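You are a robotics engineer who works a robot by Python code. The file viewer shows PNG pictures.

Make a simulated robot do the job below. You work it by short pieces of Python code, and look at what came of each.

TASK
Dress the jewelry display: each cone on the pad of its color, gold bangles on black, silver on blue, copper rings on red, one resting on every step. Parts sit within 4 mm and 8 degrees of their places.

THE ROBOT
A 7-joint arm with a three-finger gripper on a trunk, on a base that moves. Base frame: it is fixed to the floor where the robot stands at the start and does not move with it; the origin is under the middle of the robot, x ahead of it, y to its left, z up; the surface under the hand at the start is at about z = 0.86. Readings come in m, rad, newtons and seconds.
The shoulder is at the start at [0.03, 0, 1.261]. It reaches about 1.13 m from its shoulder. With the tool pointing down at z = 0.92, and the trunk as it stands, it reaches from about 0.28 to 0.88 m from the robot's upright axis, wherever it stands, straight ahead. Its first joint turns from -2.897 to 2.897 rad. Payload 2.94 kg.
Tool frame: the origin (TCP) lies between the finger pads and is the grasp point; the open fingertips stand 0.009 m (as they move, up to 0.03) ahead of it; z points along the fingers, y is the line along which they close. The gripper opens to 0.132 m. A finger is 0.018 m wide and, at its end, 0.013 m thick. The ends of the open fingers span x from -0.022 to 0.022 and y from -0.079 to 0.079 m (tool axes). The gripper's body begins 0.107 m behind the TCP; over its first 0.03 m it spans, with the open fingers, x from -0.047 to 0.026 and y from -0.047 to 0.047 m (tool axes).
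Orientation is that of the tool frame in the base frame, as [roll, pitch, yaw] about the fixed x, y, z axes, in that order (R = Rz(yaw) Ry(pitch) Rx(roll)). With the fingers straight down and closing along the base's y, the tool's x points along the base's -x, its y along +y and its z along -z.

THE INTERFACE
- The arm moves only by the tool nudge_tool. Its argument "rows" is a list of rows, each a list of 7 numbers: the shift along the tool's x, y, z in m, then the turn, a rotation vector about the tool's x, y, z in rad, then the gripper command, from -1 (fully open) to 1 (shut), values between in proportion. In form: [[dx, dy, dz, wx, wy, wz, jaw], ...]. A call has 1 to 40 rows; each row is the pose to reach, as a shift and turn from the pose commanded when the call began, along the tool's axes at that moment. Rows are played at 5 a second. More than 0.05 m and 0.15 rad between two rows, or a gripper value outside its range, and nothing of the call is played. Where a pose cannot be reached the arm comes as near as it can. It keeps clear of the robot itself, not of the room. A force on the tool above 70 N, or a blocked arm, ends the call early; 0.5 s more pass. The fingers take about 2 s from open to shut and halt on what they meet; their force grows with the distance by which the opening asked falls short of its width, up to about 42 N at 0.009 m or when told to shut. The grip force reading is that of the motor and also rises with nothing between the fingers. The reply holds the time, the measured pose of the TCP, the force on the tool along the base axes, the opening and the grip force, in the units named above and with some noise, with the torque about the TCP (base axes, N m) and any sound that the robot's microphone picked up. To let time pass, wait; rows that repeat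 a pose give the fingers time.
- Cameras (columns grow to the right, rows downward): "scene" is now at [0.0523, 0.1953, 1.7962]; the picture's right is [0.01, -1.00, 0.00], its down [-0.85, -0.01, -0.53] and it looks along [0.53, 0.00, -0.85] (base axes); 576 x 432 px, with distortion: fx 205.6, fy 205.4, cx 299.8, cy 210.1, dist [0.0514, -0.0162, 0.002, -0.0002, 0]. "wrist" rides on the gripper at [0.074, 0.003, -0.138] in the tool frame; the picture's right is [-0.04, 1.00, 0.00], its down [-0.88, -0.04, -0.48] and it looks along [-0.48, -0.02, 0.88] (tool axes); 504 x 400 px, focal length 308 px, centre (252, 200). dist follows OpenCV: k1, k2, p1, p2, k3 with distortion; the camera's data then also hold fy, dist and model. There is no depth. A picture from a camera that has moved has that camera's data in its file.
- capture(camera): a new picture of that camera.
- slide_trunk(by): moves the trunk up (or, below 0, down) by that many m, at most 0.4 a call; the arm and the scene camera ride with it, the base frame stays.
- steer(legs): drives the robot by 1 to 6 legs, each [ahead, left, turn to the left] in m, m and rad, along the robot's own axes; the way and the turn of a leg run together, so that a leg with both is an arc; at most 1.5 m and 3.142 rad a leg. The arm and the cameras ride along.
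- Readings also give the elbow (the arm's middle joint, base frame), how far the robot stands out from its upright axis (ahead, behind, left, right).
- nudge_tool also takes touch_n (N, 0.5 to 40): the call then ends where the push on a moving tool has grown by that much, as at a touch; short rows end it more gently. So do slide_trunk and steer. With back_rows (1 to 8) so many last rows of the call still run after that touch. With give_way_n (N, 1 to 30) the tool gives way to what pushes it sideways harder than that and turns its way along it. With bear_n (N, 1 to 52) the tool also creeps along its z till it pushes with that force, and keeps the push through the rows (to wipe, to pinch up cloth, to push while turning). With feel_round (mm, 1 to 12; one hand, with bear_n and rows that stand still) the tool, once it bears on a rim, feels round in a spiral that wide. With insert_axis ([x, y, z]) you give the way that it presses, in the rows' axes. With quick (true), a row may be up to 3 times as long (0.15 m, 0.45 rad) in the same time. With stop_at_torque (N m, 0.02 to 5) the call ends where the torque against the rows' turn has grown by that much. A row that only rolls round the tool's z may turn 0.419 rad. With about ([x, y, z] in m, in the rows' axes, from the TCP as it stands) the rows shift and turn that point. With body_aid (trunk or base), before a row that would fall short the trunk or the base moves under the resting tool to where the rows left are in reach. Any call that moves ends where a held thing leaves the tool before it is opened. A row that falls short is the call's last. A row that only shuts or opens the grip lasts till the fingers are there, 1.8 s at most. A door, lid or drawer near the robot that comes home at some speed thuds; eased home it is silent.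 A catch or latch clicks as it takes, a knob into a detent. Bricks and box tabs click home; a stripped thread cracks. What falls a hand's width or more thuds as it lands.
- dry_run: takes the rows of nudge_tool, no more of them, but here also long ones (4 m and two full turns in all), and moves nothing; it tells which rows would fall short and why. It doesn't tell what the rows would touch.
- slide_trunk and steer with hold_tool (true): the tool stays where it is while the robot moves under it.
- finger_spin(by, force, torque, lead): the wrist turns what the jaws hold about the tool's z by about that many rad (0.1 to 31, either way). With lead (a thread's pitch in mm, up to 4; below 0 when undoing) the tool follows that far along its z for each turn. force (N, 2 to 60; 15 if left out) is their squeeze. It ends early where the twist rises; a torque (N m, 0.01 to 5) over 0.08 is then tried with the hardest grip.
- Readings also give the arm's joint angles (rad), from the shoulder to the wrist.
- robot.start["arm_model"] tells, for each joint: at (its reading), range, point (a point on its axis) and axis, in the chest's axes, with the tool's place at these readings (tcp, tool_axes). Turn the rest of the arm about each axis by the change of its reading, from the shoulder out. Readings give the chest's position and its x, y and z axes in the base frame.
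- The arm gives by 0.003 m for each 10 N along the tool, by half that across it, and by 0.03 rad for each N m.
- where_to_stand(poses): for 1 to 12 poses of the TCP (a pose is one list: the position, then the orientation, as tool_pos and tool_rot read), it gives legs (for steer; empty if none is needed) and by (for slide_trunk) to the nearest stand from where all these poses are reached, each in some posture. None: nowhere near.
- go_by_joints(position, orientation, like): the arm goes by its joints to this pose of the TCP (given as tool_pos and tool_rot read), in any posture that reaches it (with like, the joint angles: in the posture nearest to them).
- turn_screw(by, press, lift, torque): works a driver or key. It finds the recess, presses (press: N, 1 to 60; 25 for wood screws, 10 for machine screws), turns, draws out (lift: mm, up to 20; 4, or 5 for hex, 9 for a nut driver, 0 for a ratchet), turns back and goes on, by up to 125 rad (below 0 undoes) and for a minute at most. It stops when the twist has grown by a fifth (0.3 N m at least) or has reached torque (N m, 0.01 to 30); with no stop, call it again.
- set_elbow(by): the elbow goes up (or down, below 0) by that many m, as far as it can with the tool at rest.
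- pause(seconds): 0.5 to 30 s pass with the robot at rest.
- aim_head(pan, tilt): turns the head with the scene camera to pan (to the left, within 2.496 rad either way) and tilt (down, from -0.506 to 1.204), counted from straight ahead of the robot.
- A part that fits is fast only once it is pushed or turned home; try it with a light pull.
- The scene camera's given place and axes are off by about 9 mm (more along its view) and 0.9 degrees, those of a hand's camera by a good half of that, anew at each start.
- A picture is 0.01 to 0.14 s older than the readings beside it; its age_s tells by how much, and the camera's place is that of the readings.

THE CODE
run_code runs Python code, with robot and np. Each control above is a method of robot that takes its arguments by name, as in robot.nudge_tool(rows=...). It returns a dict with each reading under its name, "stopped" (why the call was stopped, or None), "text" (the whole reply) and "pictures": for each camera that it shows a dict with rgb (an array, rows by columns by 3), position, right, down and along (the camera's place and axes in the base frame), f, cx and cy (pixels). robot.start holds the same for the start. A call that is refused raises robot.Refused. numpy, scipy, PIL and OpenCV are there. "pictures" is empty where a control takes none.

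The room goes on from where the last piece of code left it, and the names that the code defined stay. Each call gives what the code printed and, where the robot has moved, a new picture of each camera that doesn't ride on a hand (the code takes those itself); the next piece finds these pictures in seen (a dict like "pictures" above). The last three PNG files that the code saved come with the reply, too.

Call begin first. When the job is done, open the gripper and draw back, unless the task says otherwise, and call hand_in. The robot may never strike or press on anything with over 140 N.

Request:
begin()

```text
The code runs in /workdir/runs/start0.
t: 0.0
tool_pos: [0.4738, 0.2264, 1.2024]
tool_rot: [-3.138, -0.002, -3.141]
ft_force: [0.5, 0.8, 0.2]
wrist_torque: [0.01, -0.01, 0.01]
grip_width: 0.1318
finger_force: 0.1
joint angles: [-0.471, 0.014, 0.386, 1.777, 0.0, 0.962, 0.471]
elbow: [0.1459, 0.0588, 1.6752]
trunk travel left (down, up): [-0.325, 0.215]
robot x, y, heading: [0.0021, 0.001, -0.0]
stands out: [0.536, 0.27, 0.315, 0.27]
chest position: [0.0035, 0.0037, 1.2601]
chest axes: [[1.0, 0.0, -0.0034], [0.0, 1.0, -0.0024], [0.0034, 0.0024, 1.0]]
head pan, tilt: [0.012, 1.005]
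at 0 s; pictures: scene
```

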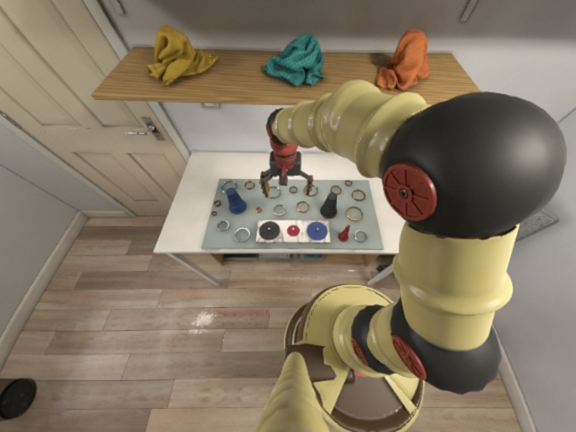

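```python
from PIL import Image
import cv2, json
print(robot.start.keys())
print(robot.start['arm_model'])
p=robot.start['pictures']['scene']
print({k:v for k,v in p.items() if k!='rgb'})
im=Image.fromarray(p['rgb']).crop((180,150,410,270)).resize((1380,720),Image.LANCZOS); im.save('s.png')
r=robot.capture(camera='wrist')
print(r['text'])
w=r['pictures']['wrist']
print({k:v for k,v in w.items() if k!='rgb'})
Image.fromarray(w['rgb']).resize((1512,1200),Image.LANCZOS).save('w.png')
```

```text
dict_keys(['stopped', 'text', 't', 'tool_pos', 'tool_rot', 'ft_force', 'wrist_torque', 'grip_width', 'finger_force', 'joint angles', 'elbow', 'trunk travel left (down, up)', 'robot x, y, heading', 'stands out', 'chest position', 'chest axes', 'head pan, tilt', 'pictures', 'arm_model'])
{'at': [-0.47176, 0.01484, 0.38624, 1.77657, 0.00017, 0.96115, 0.47159], 'range': [[-2.86234, 2.86234], [-1.46608, 2.05949], [-0.45379, 1.65806], [0.03491, 2.56563], [-2.86234, 2.86234], [-2.00713, 2.00713], [-3.00197, 3.00197]], 'point': [[0.0263, -0.0026, -0.1768], [0.0257, -0.0031, 0.0012], [0.0279, -0.0021, 0.2247], [0.1391, 0.0545, 0.4149], [0.257, 0.1147, 0.3743], [0.463, 0.2198, 0.2152], [0.4634, 0.2201, 0.1452]], 'axis': [[0.0034, 0.0024, -1.0], [-0.4544, 0.8908, 0.0006], [-0.4544, 0.8908, 0.0006], [-0.4544, 0.8908, 0.0006], [0.7337, 0.3747, -0.5668], [-0.4543, 0.8908, 0.0007], [0.0058, 0.0038, -1.0]], 'slides': [False, False, False, False, False, False, False], 'tcp': [0.4645, 0.2209, -0.0528], 'tool_axes': [[-1.0, 0.0, -0.0058], [0.0, 1.0, 0.0038], [0.0058, 0.0038, -1.0]]}
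{'position': array([0.0523, 0.1953, 1.7962]), 'right': array([ 0.0128, -0.9999,  0.0024]), 'down': array([-0.8462, -0.0121, -0.5327]), 'along': array([ 0.5327,  0.0048, -0.8463]), 'f': 205.6, 'cx': 299.8, 'cy': 210.1, 'fy': 205.4, 'dist': array([ 0.0514, -0.0162,  0.002 , -0.0002,  0.    ]), 'model': 'radial', 'age_s': 0.108}
taken
{'position': array([0.399 , 0.2287, 1.3386]), 'right': array([ 4.320e-02,  9.991e-01, -8.000e-04]), 'down': array([ 0.8792, -0.0377,  0.4749]), 'along': array([ 0.4744, -0.0213, -0.88  ]), 'f': 308.3, 'cx': 252.0, 'cy': 200.0, 'age_s': 0.078}
at 0 s; pictures: s.png, w.png
```

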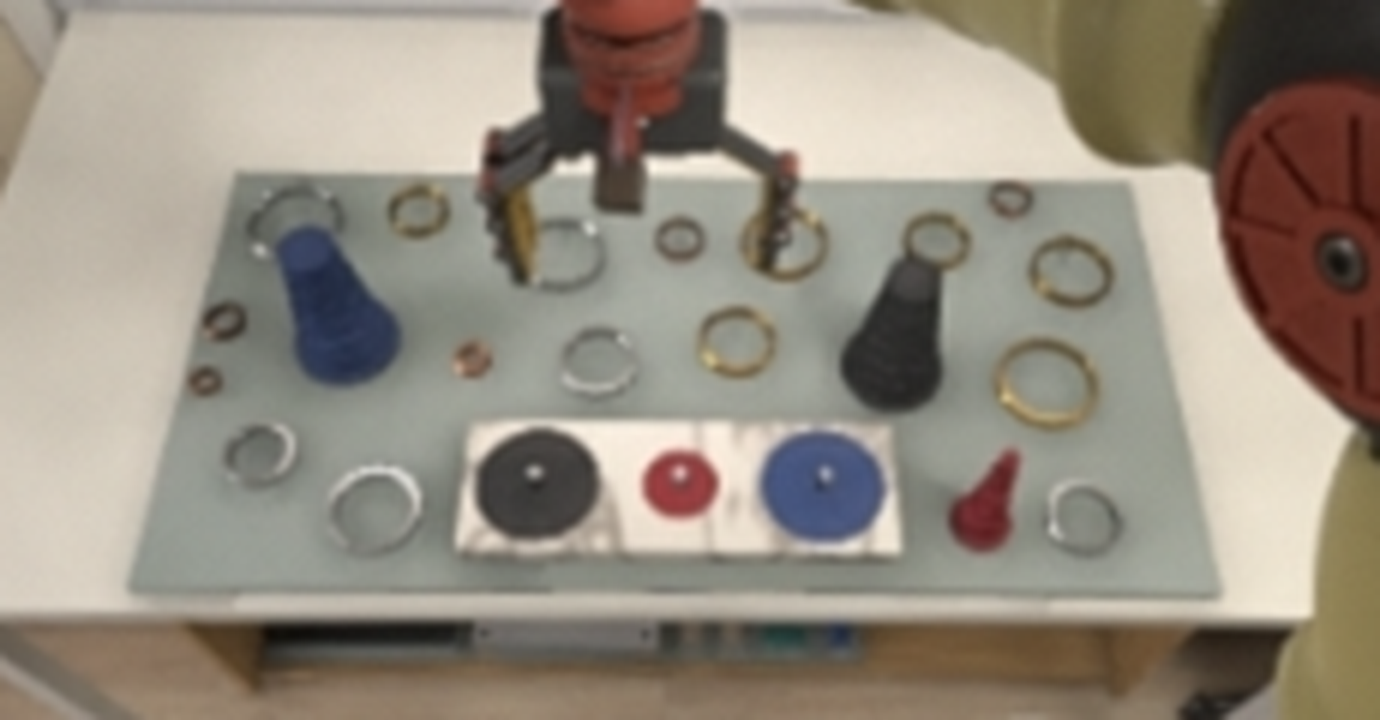

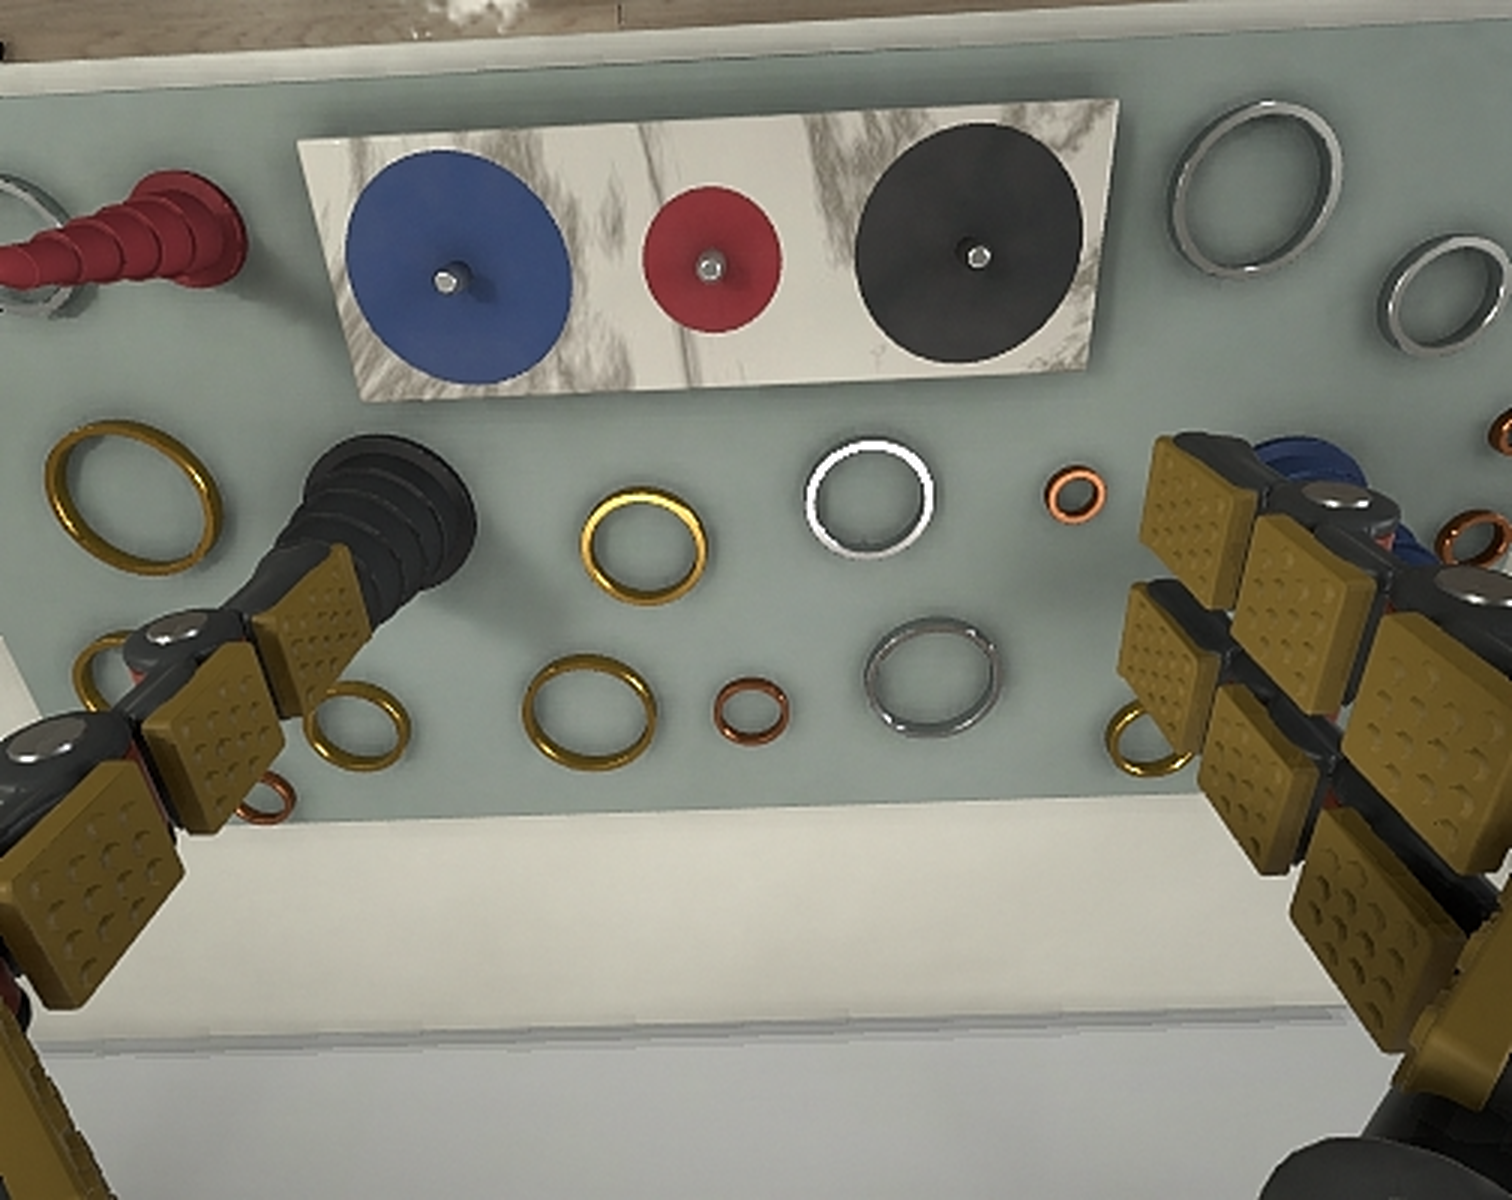

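```python
from scipy.spatial.transform import Rotation as Rot
import time, pickle
def Rof(rpy): return Rot.from_euler('xyz',rpy).as_matrix()
def ray(p,u,v):
    if 'dist' in p:
        K=np.array([[p['f'],0,p['cx']],[0,p['fy'],p['cy']],[0,0,1.]])
        x,y=cv2.undistortPoints(np.array([[[u,v]]],float),K,p['dist'])[0,0]
    else:
        x=(u-p['cx'])/p['f']; y=(v-p['cy'])/p['f']
    return p['along']+x*p['right']+y*p['down']
def bp(p,u,v,z):
    d=ray(p,u,v); t=(z-p['position'][2])/d[2]; return p['position']+t*d
def proj(p,X):
    X=np.atleast_2d(X)-p['position']
    return np.stack([p['cx']+p['f']*(X@p['right'])/(X@p['along']),p['cy']+p['f']*(X@p['down'])/(X@p['along'])],-1)
print(r.keys())
for n,(u,v) in dict(blue=(458,267),red=(712,259),black=(968,243),redcone=(190,228),blackcone=(390,515),g1=(133,497),g2=(643,545),s1=(869,498),c1=(1075,495),s2=(1255,190)).items():
    print(n,bp(w,u/3,v/3,0.86).round(3))
for n,(u,v) in dict(blue=(317,231),red=(293,231),black=(269,231),bluecone=(238,207),mat0=(202,248),mat1=(383,249),mat2=(219,179),mat3=(368,180),wallL=(191,152)).items():
    print(n,bp(p,u,v,0.86).round(3))
for z in (1.2,1.3,1.4,1.5):
    print(z,bp(p,95,97,z).round(3),bp(p,131,48,z).round(3),bp(p,477,92,z).round(3))
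Image.fromarray(p['rgb']).resize((1728,1296),Image.LANCZOS).save('s.png')
```

```text
dict_keys(['stopped', 'text', 'taken', 'pictures'])
blue [0.465 0.079 0.86 ]
red [0.466 0.204 0.86 ]
black [0.464 0.329 0.86 ]
redcone [ 0.441 -0.047  0.86 ]
blackcone [0.594 0.015 0.86 ]
g1 [ 0.577 -0.126  0.86 ]
g2 [0.619 0.154 0.86 ]
s1 [0.595 0.283 0.86 ]
c1 [0.599 0.397 0.86 ]
s2 [0.446 0.463 0.86 ]
blue [0.518 0.112 0.86 ]
red [0.516 0.233 0.86 ]
black [0.515 0.354 0.86 ]
bluecone [0.657 0.535 0.86 ]
mat0 [0.422 0.663 0.86 ]
mat1 [ 0.428 -0.199  0.86 ]
mat2 [0.852 0.679 0.86 ]
mat3 [ 0.858 -0.199  0.86 ]
wallL [1.074 0.905 0.86 ]
1.2 [1.079 1.222 1.2  ] [1.633 1.285 1.2  ] [ 1.16  -0.702  1.2  ]
1.3 [0.907 1.05  1.3  ] [1.368 1.102 1.3  ] [ 0.975 -0.552  1.3  ]
1.4 [0.734 0.877 1.4  ] [1.103 0.92  1.4  ] [ 0.789 -0.401  1.4  ]
1.5 [0.562 0.705 1.5  ] [0.838 0.737 1.5  ] [ 0.603 -0.251  1.5  ]
at 0 s; pictures: s.png
```

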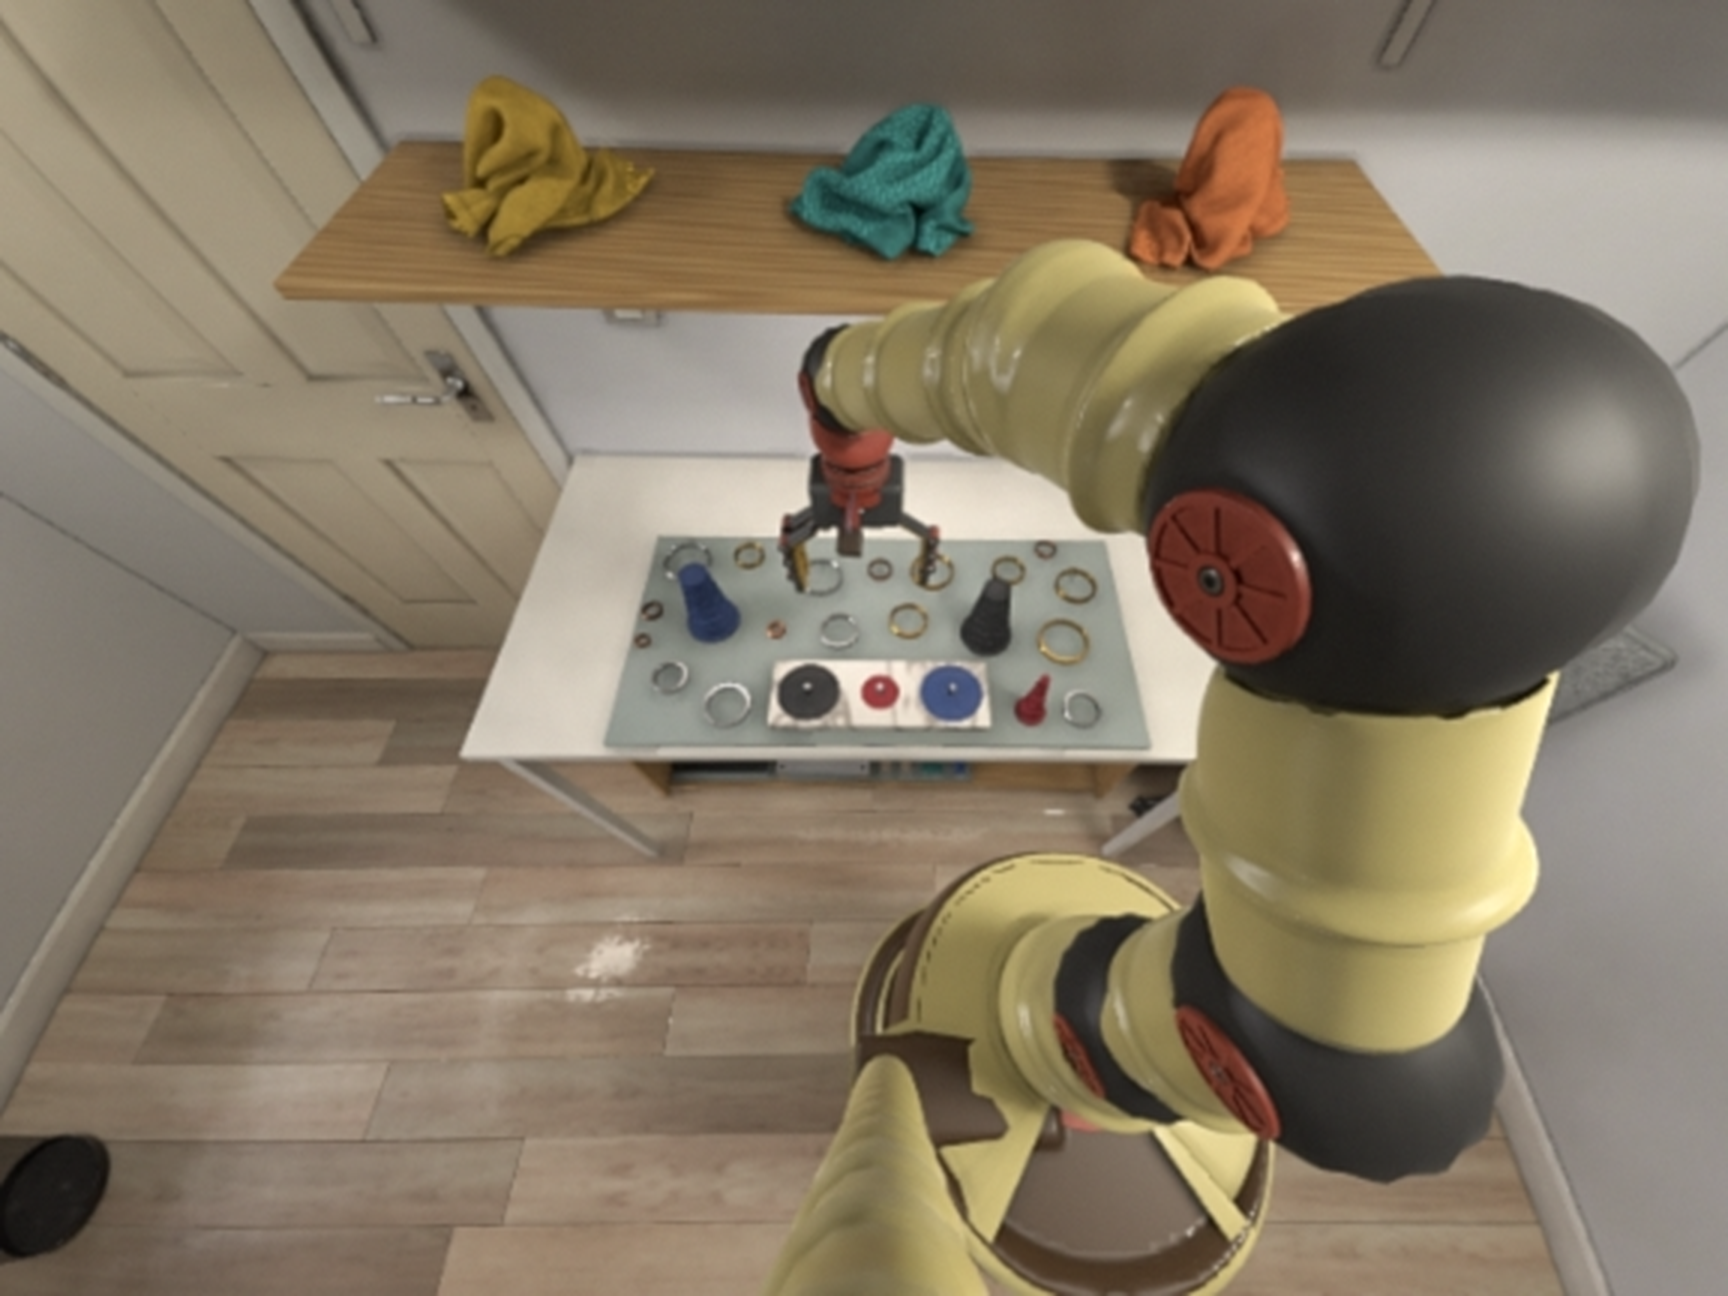

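```python
rs=[robot.pause(seconds=0.5) for i in range(6)]
print(rs[-1]['text'])
for q in rs: print(q['tool_pos'],q['tool_rot'],q['ft_force'],q['wrist_torque'],q['grip_width'])
print(proj(p,np.array(rs[0]['tool_pos'])))
for i in range(3):
    w=robot.capture(camera='wrist')['pictures']['wrist']
    print({k:v for k,v in w.items() if k!='rgb'})
```

```text
t: 3.1
tool_pos: [0.4741, 0.2266, 1.2027]
tool_rot: [-3.138, -0.002, -3.141]
ft_force: [0.0, 0.4, -0.8]
mean force: [-0.34, 0.28, -0.38]
wrist_torque: [0.02, 0.02, -0.01]
grip_width: 0.1318
finger_force: 0.0
joint angles: [-0.471, 0.016, 0.386, 1.775, 0.0, 0.963, 0.473]
elbow: [0.1476, 0.0586, 1.6766]
trunk travel left (down, up): [-0.325, 0.215]
robot x, y, heading: [0.0021, 0.001, -0.0]
stands out: [0.537, 0.27, 0.315, 0.27]
chest position: [0.0035, 0.0037, 1.2601]
chest axes: [[1.0, 0.0, -0.0034], [0.0, 1.0, -0.0024], [0.0034, 0.0024, 1.0]]
head pan, tilt: [0.012, 1.005]
[0.4743, 0.2267, 1.2028] [-3.138, -0.002, -3.141] [0.8, 0.4, -0.7] [0.04, 0.0, 0.0] 0.1318
[0.4741, 0.2266, 1.2027] [-3.138, -0.002, -3.141] [-0.7, -0.1, -0.4] [0.04, 0.01, 0.03] 0.1318
[0.4741, 0.2266, 1.2027] [-3.138, -0.002, -3.141] [-0.2, 0.1, 0.5] [-0.02, 0.0, 0.01] 0.1318
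[0.4741, 0.2266, 1.2027] [-3.138, -0.002, -3.141] [0.1, 0.9, 0.5] [0.03, 0.02, 0.0] 0.1318
[0.4741, 0.2266, 1.2027] [-3.138, -0.002, -3.141] [0.4, -0.2, -0.1] [0.03, -0.01, -0.01] 0.1318
[0.4741, 0.2266, 1.2027] [-3.138, -0.002, -3.141] [0.0, 0.4, -0.8] [0.02, 0.02, -0.01] 0.1318
[[292.04716347 198.40202851]]
{'position': array([0.3994, 0.2291, 1.339 ]), 'right': array([ 0.0432,  0.9991, -0.0018]), 'down': array([ 0.8797, -0.0373,  0.4741]), 'along': array([ 0.4736, -0.0222, -0.8805]), 'f': 308.3, 'cx': 252.0, 'cy': 200.0, 'age_s': 0.104}
{'position': array([0.3994, 0.2291, 1.339 ]), 'right': array([ 0.0432,  0.9991, -0.0018]), 'down': array([ 0.8797, -0.0373,  0.4741]), 'along': array([ 0.4736, -0.0222, -0.8805]), 'f': 308.3, 'cx': 252.0, 'cy': 200.0, 'age_s': 0.104}
{'position': array([0.3994, 0.2291, 1.339 ]), 'right': array([ 0.0432,  0.9991, -0.0018]), 'down': array([ 0.8797, -0.0373,  0.4741]), 'along': array([ 0.4736, -0.0222, -0.8805]), 'f': 308.3, 'cx': 252.0, 'cy': 200.0, 'age_s': 0.104}
at 3 s; pictures: scene
```

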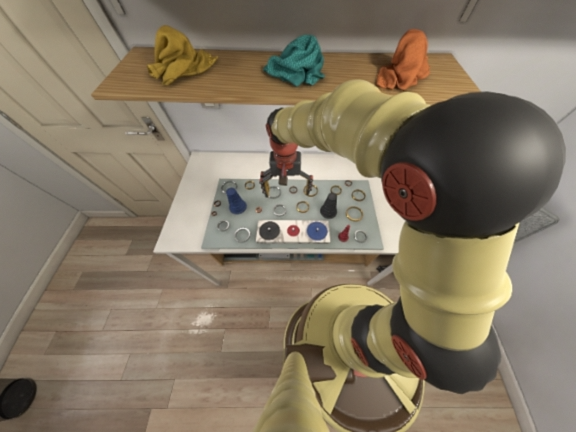

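```python
import os
S={'r':rs[-1],'jaw':-1.0}
def pos(): return np.array(S['r']['tool_pos'])
def rot(): return Rof(S['r']['tool_rot'])
RD=np.diag([-1.,1,-1])
def Rz(a): return Rot.from_euler('z',a).as_matrix()
def Ry(a): return Rot.from_euler('y',a).as_matrix()
def Rx(a): return Rot.from_euler('x',a).as_matrix()
def down(yaw=0,tilt=0):
    # tilt>0: fingers lean forward (+x, before yaw)
    return Rz(np.radians(yaw))@Ry(-np.radians(tilt))@RD
S['cp']=pos(); S['cR']=rot()
def mkrows(P,R,jaw,step=0.03,astep=0.1,hold=0,P0=None,R0=None):
    P0=S['cp'] if P0 is None else P0; R0=S['cR'] if R0 is None else R0
    d=R0.T@(np.array(P)-P0); wv=Rot.from_matrix(R0.T@R).as_rotvec()
    n=max(1,int(np.ceil(max(np.linalg.norm(d)/step,np.linalg.norm(wv)/astep))))
    rows=[[*(d*(i+1)/n),*(wv*(i+1)/n),jaw] for i in range(n)]
    rows+= [rows[-1]]*hold
    return [[float(x) for x in r_] for r_ in rows]
def st(r=None):
    r=r or S['r']
    return f"t={r['t']} p={r['tool_pos']} rot={r['tool_rot']} F={r['ft_force']} T={r['wrist_torque']} w={r['grip_width']} ff={r['finger_force']} stop={r['stopped']}"
def go(P=None,R=None,jaw=None,step=0.03,astep=0.1,hold=0,verbose=False,**kw):
    P=S['cp'].copy() if P is None else np.array(P,float); R=S['cR'] if R is None else R
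    jaw=S['jaw'] if jaw is None else jaw
    rows=mkrows(P,R,jaw,step,astep,hold)
    if len(rows)>40:
        Pm=(S['cp']+P)/2; Rm=S['cR']@Rot.from_rotvec(Rot.from_matrix(S['cR'].T@R).as_rotvec()/2).as_matrix()
        r=go(Pm,Rm,jaw,step,astep,0,verbose,**kw)
        if r['stopped']: return r
        return go(P,R,jaw,step,astep,hold,verbose,**kw)
    r=robot.nudge_tool(rows=rows,**kw); S['r']=r; S['jaw']=jaw
    if r['stopped']:
        S['cp']=pos(); S['cR']=rot(); print('STOP',r['stopped'])
    else:
        S['cp']=P; S['cR']=R
    ex=[l for l in r['text'].split('\n') if not any(l.startswith(k) for k in ['t:','tool_','ft_','mean f','wrist_t','grip_w','finger_f','joint a','elbow','trunk t','robot x','stands','chest','head pan'])]
    if ex: print('NOTE',ex)
    if verbose: print(st(r), 'err',((pos()-P)*1000).round(1), np.degrees(Rot.from_matrix(rot()@R.T).as_rotvec()).round(2))
    return r
V=[]
def cap(name=None,scale=2):
    w=robot.capture(camera='wrist')['pictures']['wrist']
    w=dict(w); w['tp']=pos(); w['tR']=rot(); w['gw']=S['r']['grip_width']; w['q']=S['r']['joint angles']
    V.append(w)
    if name: Image.fromarray(w['rgb']).resize((504*scale,400*scale),Image.LANCZOS).save(name)
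    return w
def sheet(ws,name,cols=2,scale=1.5):
    W,H=int(504*scale),int(400*scale)
    rows=(len(ws)+cols-1)//cols
    im=Image.new('RGB',(W*cols,H*rows))
    for i,w in enumerate(ws): im.paste(Image.fromarray(w['rgb']).resize((W,H),Image.LANCZOS),(W*(i%cols),H*(i//cols)))
    im.save(name)
cap()
for P,R in [([0.50,0.40,1.15],down()),([0.58,0.42,1.12],down(0,-15)),([0.58,0.22,1.12],down(0,-15)),([0.58,0.02,1.12],down(0,-15)),([0.48,0.0,1.15],down())]:
    go(P,R,hold=2,verbose=True); cap()
sheet(V,'a.png',3,1.3)
```

```text
NOTE ["joints allow a turn about the tool's z of: [2.269, -3.665]"]
t=5.8 p=[0.4968, 0.3972, 1.1512] rot=[-3.138, -0.002, -3.141] F=[0.1, 0.1, -0.1] T=[0.0, -0.01, -0.01] w=0.1318 ff=0.1 stop=None err [-3.2 -2.8  1.2] [-0.21  0.11  0.03]
NOTE ["joints allow a turn about the tool's z of: [2.443, -3.491]"]
t=7.2 p=[0.5754, 0.4174, 1.121] rot=[-3.141, -0.263, -3.137] F=[0.7, -1.5, -0.9] T=[0.0, 0.02, -0.03] w=0.1318 ff=0.1 stop=None err [-4.6 -2.6  1. ] [-0.03  0.07  0.27]
NOTE ["joints allow a turn about the tool's z of: [2.618, -3.142]"]
t=9.4 p=[0.5788, 0.2192, 1.1212] rot=[-3.141, -0.263, -3.137] F=[-0.3, 0.2, 0.6] T=[-0.02, 0.0, 0.02] w=0.1318 ff=0.1 stop=None err [-1.2 -0.8  1.2] [-0.03  0.07  0.27]
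NOTE ["joints allow a turn about the tool's z of: [2.967, -2.967]"]
t=11.7 p=[0.5781, 0.0179, 1.1211] rot=[3.14, -0.263, -3.137] F=[0.1, -0.5, 0.5] T=[0.02, -0.04, 0.04] w=0.1318 ff=0.0 stop=None err [-1.9 -2.1  1.1] [0.09 0.07 0.24]
NOTE ["joints allow a turn about the tool's z of: [2.967, -2.967]"]
t=13.4 p=[0.4756, -0.0016, 1.1492] rot=[3.141, 0.001, -3.14] F=[-0.9, -0.5, 0.6] T=[0.01, -0.04, -0.01] w=0.1318 ff=0.0 stop=None err [-4.4 -1.6 -0.8] [ 0.03 -0.06  0.09]
at 13 s; pictures: scene, a.png
```

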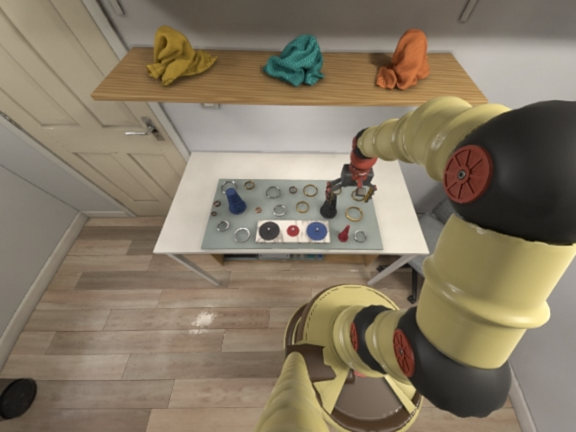

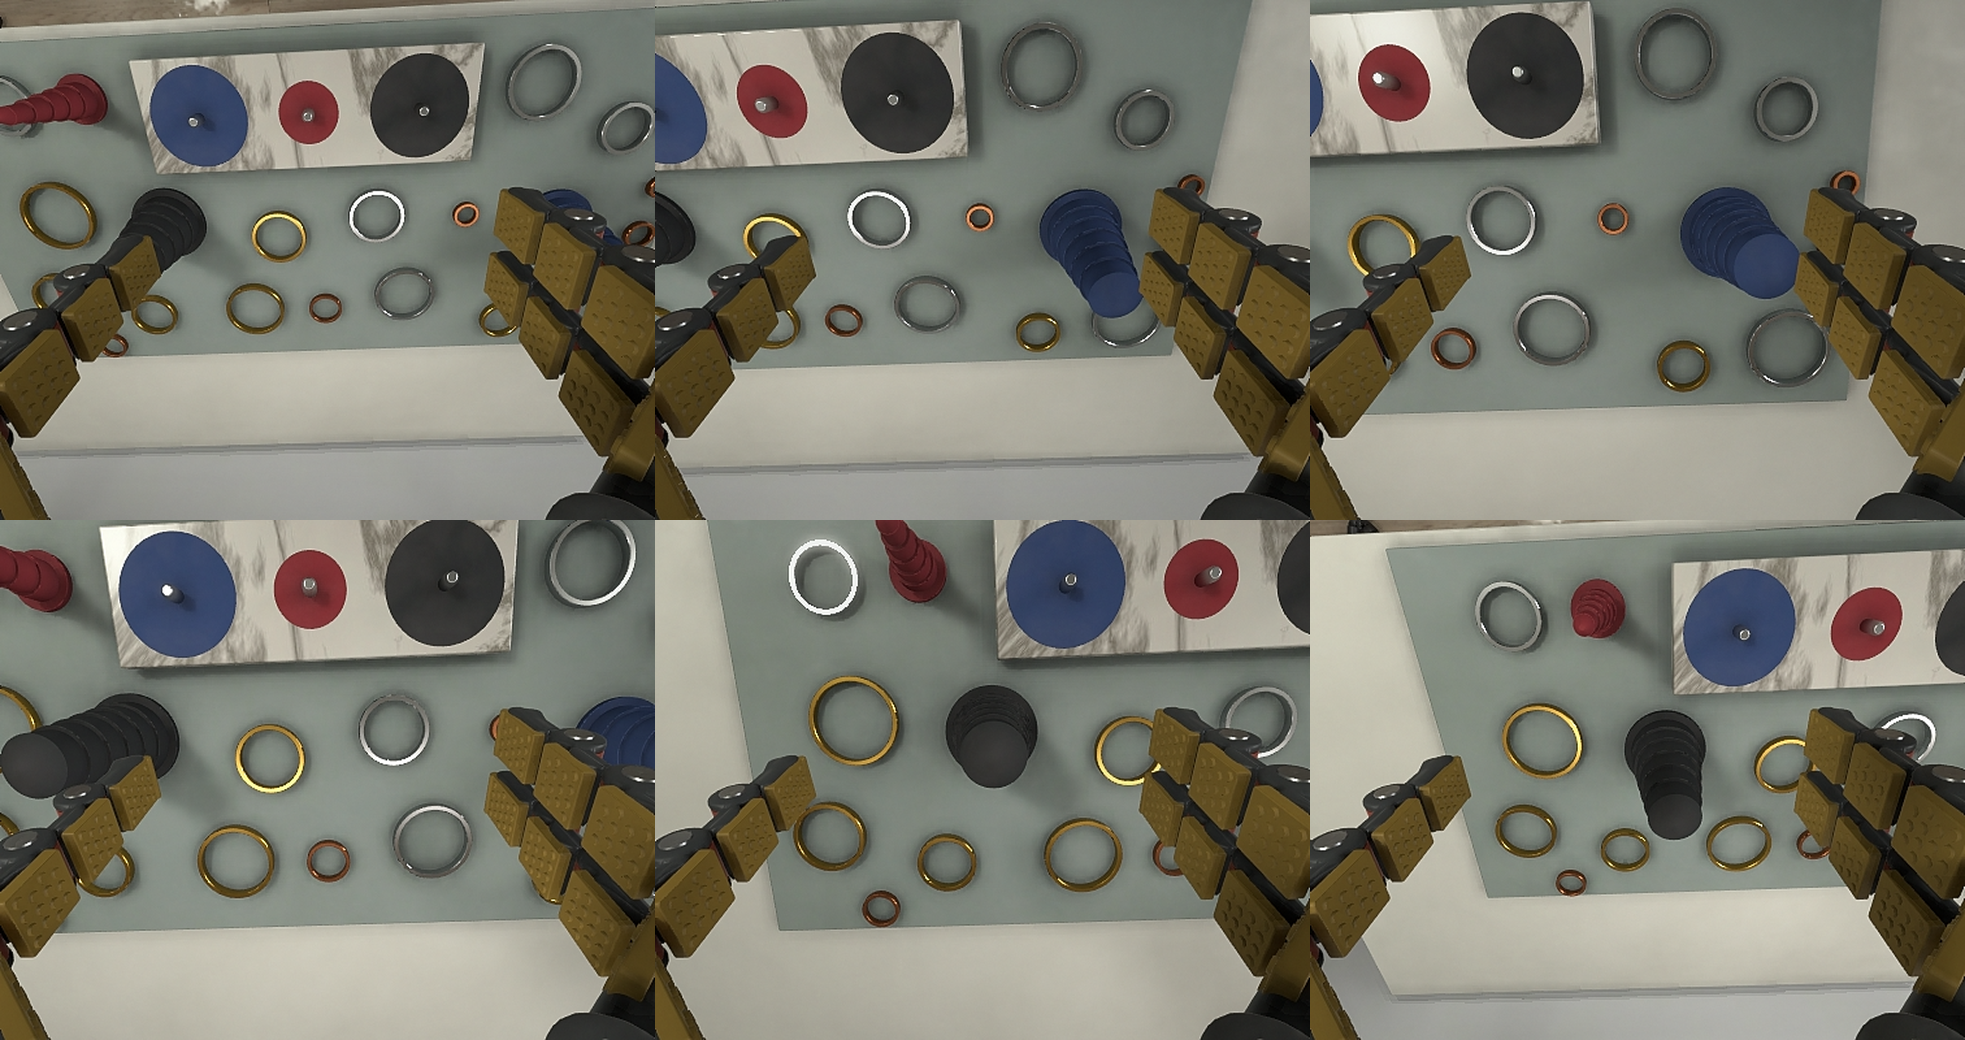

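```python
def tri(obs):
    A=np.zeros((3,3)); b=np.zeros(3)
    for w,u,v in obs:
        d=ray(w,u,v); d=d/np.linalg.norm(d); M=np.eye(3)-np.outer(d,d); A+=M; b+=M@w['position']
    X=np.linalg.solve(A,b)
    return X,[ (proj(w,X)[0]-(u,v)).round(1) for w,u,v in obs]
def sh(i,x,y,W=655,H=520,s=1.3,cols=3,off=0): return (V[off+i],(x-W*(i%cols))/s,(y-H*(i//cols))/s)
print('black top',tri([sh(3,34,764),sh(4,995,753),sh(5,1674,816)]))
print('blue top',tri([sh(1,1114,295),sh(2,1765,266)]))
print('pin blue',tri([sh(0,193,121),sh(3,167,590),sh(4,1071,579),sh(5,1744,634)]))
print('pin red',tri([sh(0,307,116),sh(1,762,104),sh(2,1378,78),sh(3,309,583),sh(4,1215,574),sh(5,1878,629)]))
print('pin black',tri([sh(0,424,111),sh(1,893,99),sh(2,1518,72),sh(3,452,577)]))
print('mat corner',tri([sh(4,779,930),sh(5,1487,897)]))
print('mat corner',tri([sh(1,1171,354),sh(2,1846,400)]))
print('table back',bp(*sh(5,1600,990),0.857))
ps=seen['scene']
for z in (1.3,1.35,1.4,1.45,1.5): print(z,bp(ps,300+5,98+6,z).round(3),bp(ps,300+5,52+6,z).round(3))
```

```text
black top (array([0.5853739 , 0.02556494, 1.01653465]), [array([ 0.8, -0.8]), array([-1. , -0.2]), array([0.4, 0.8])])
blue top (array([0.60762931, 0.49943178, 1.01485953]), [array([-0.3,  0. ]), array([ 0.4, -0. ])])
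pin blue (array([0.46208553, 0.09230984, 0.92323044]), [array([0.6, 1.1]), array([ 0.8, -1.7]), array([-0.9, -0.8]), array([-0.5,  1. ])])
pin red (array([0.4620637 , 0.20723061, 0.92139361]), [array([1.6, 0.7]), array([-0.1,  1.5]), array([-0.9, -0.5]), array([ 1. , -0.7]), array([-1.2, -1.4]), array([-1.2,  0.1])])
pin black (array([0.46191943, 0.32146585, 0.91798533]), [array([-0.,  0.]), array([0.8, 0.3]), array([-0.5, -0.1]), array([-0.3, -0.3])])
mat corner (array([ 0.80344321, -0.22259999,  0.87384862]), [array([-0.6,  0.3]), array([ 0.4, -0.2])])
mat corner (array([0.79957506, 0.63636249, 0.8756025 ]), [array([-0.4, -0.1]), array([0.6, 0.1])])
table back [ 1.04123621 -0.08728298  0.857     ]
1.3 [0.889 0.181 1.3  ] [1.295 0.181 1.3  ]
1.35 [0.804 0.182 1.35 ] [1.17  0.182 1.35 ]
1.4 [0.72  0.184 1.4  ] [1.044 0.183 1.4  ]
1.45 [0.636 0.185 1.45 ] [0.919 0.185 1.45 ]
1.5 [0.552 0.186 1.5  ] [0.794 0.186 1.5  ]
at 13 s; pictures: none, as the robot has not moved
```

```python
n0=len(V)
seq=[([0.42,0.02,1.08],down(0,25)),([0.42,0.21,1.10],down(0,20)),([0.44,0.46,1.08],down(0,25)),
     ([0.47,0.28,1.10],down(-60,0)),([0.46,0.21,1.09],down(-90,0)),([0.48,0.21,1.09],down(0,-10)),([0.46,0.21,1.09],down(60,0)),([0.47,0.15,1.10],down(100,0)),([0.52,0.21,1.09],down(140,0))]
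for P,R in seq:
    go(P,R,hold=3,verbose=True); cap()
sheet(V[n0:],'a.png',3,1.3)
```

```text
NOTE ["joints allow a turn about the tool's z of: [2.793, -5.934]"]
t=15.9 p=[0.4169, 0.02, 1.0796] rot=[3.139, 0.438, 3.141] F=[-0.5, -0.9, 0.6] T=[0.01, 0.02, 0.02] w=0.1318 ff=0.0 stop=None err [-3.1  0.  -0.4] [ 0.13 -0.1   0.03]
NOTE ["joints allow a turn about the tool's z of: [2.094, -4.189]"]
t=18.0 p=[0.4174, 0.2081, 1.1008] rot=[3.14, 0.35, -3.141] F=[0.7, 0.4, 0.1] T=[0.04, 0.03, 0.01] w=0.1318 ff=0.0 stop=None err [-2.6 -1.9  0.8] [ 0.09 -0.05  0.07]
NOTE ["joints allow a turn about the tool's z of: [1.571, -4.538]"]
t=21.2 p=[0.4365, 0.4605, 1.0836] rot=[3.137, 0.439, 3.136] F=[-0.6, 0.5, 1.1] T=[0.02, 0.0, 0.0] w=0.1318 ff=0.1 stop=None err [-3.5  0.5  3.6] [ 0.24 -0.15 -0.21]
NOTE ["joints allow a turn about the tool's z of: [1.396, -4.538]"]
t=24.3 p=[0.468, 0.2787, 1.1015] rot=[3.133, -0.004, 2.094] F=[1.3, 0.3, -0.6] T=[0.01, -0.04, 0.02] w=0.1318 ff=0.1 stop=None err [-2.  -1.3  1.5] [ 0.44 -0.31 -0.02]
NOTE ["joints allow a turn about the tool's z of: [0.873, -4.887]"]
t=26.2 p=[0.4568, 0.2075, 1.0916] rot=[3.139, -0.001, 1.571] F=[0.1, 0.3, 0.0] T=[-0.01, 0.0, 0.02] w=0.1318 ff=0.1 stop=None err [-3.2 -2.5  1.6] [ 0.06 -0.15  0.01]
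NOTE ["joints allow a turn about the tool's z of: [2.618, -3.316]"]
t=30.1 p=[0.4774, 0.2097, 1.0924] rot=[3.139, -0.17, -3.139] F=[0.2, 0.2, 0.3] T=[-0.02, 0.01, -0.02] w=0.1318 ff=0.1 stop=None err [-2.6 -0.3  2.4] [ 0.15 -0.26  0.12]
NOTE ["joints allow a turn about the tool's z of: [3.491, -2.269]"]
t=33.0 p=[0.4582, 0.2093, 1.091] rot=[3.139, 0.002, -2.098] F=[0.2, 0.7, 1.0] T=[0.0, 0.02, 0.0] w=0.1318 ff=0.1 stop=None err [-1.8 -0.7  1. ] [ 0.17  0.07 -0.21]
NOTE ["joints allow a turn about the tool's z of: [4.363, -1.571]"]
t=35.1 p=[0.4668, 0.1502, 1.1014] rot=[-3.141, 0.006, -1.396] F=[0.4, 0.2, -0.4] T=[-0.02, -0.02, 0.0] w=0.1318 ff=0.2 stop=None err [-3.2  0.2  1.4] [0.34 0.03 0.01]
NOTE ["joints allow a turn about the tool's z of: [4.887, -0.873]"]
t=37.4 p=[0.5183, 0.2088, 1.0926] rot=[-3.141, 0.002, -0.705] F=[-0.3, -0.1, -0.1] T=[0.01, 0.04, 0.04] w=0.1318 ff=0.1 stop=None err [-1.7 -1.2  2.6] [ 0.1   0.07 -0.39]
at 37 s; pictures: scene, a.png
```

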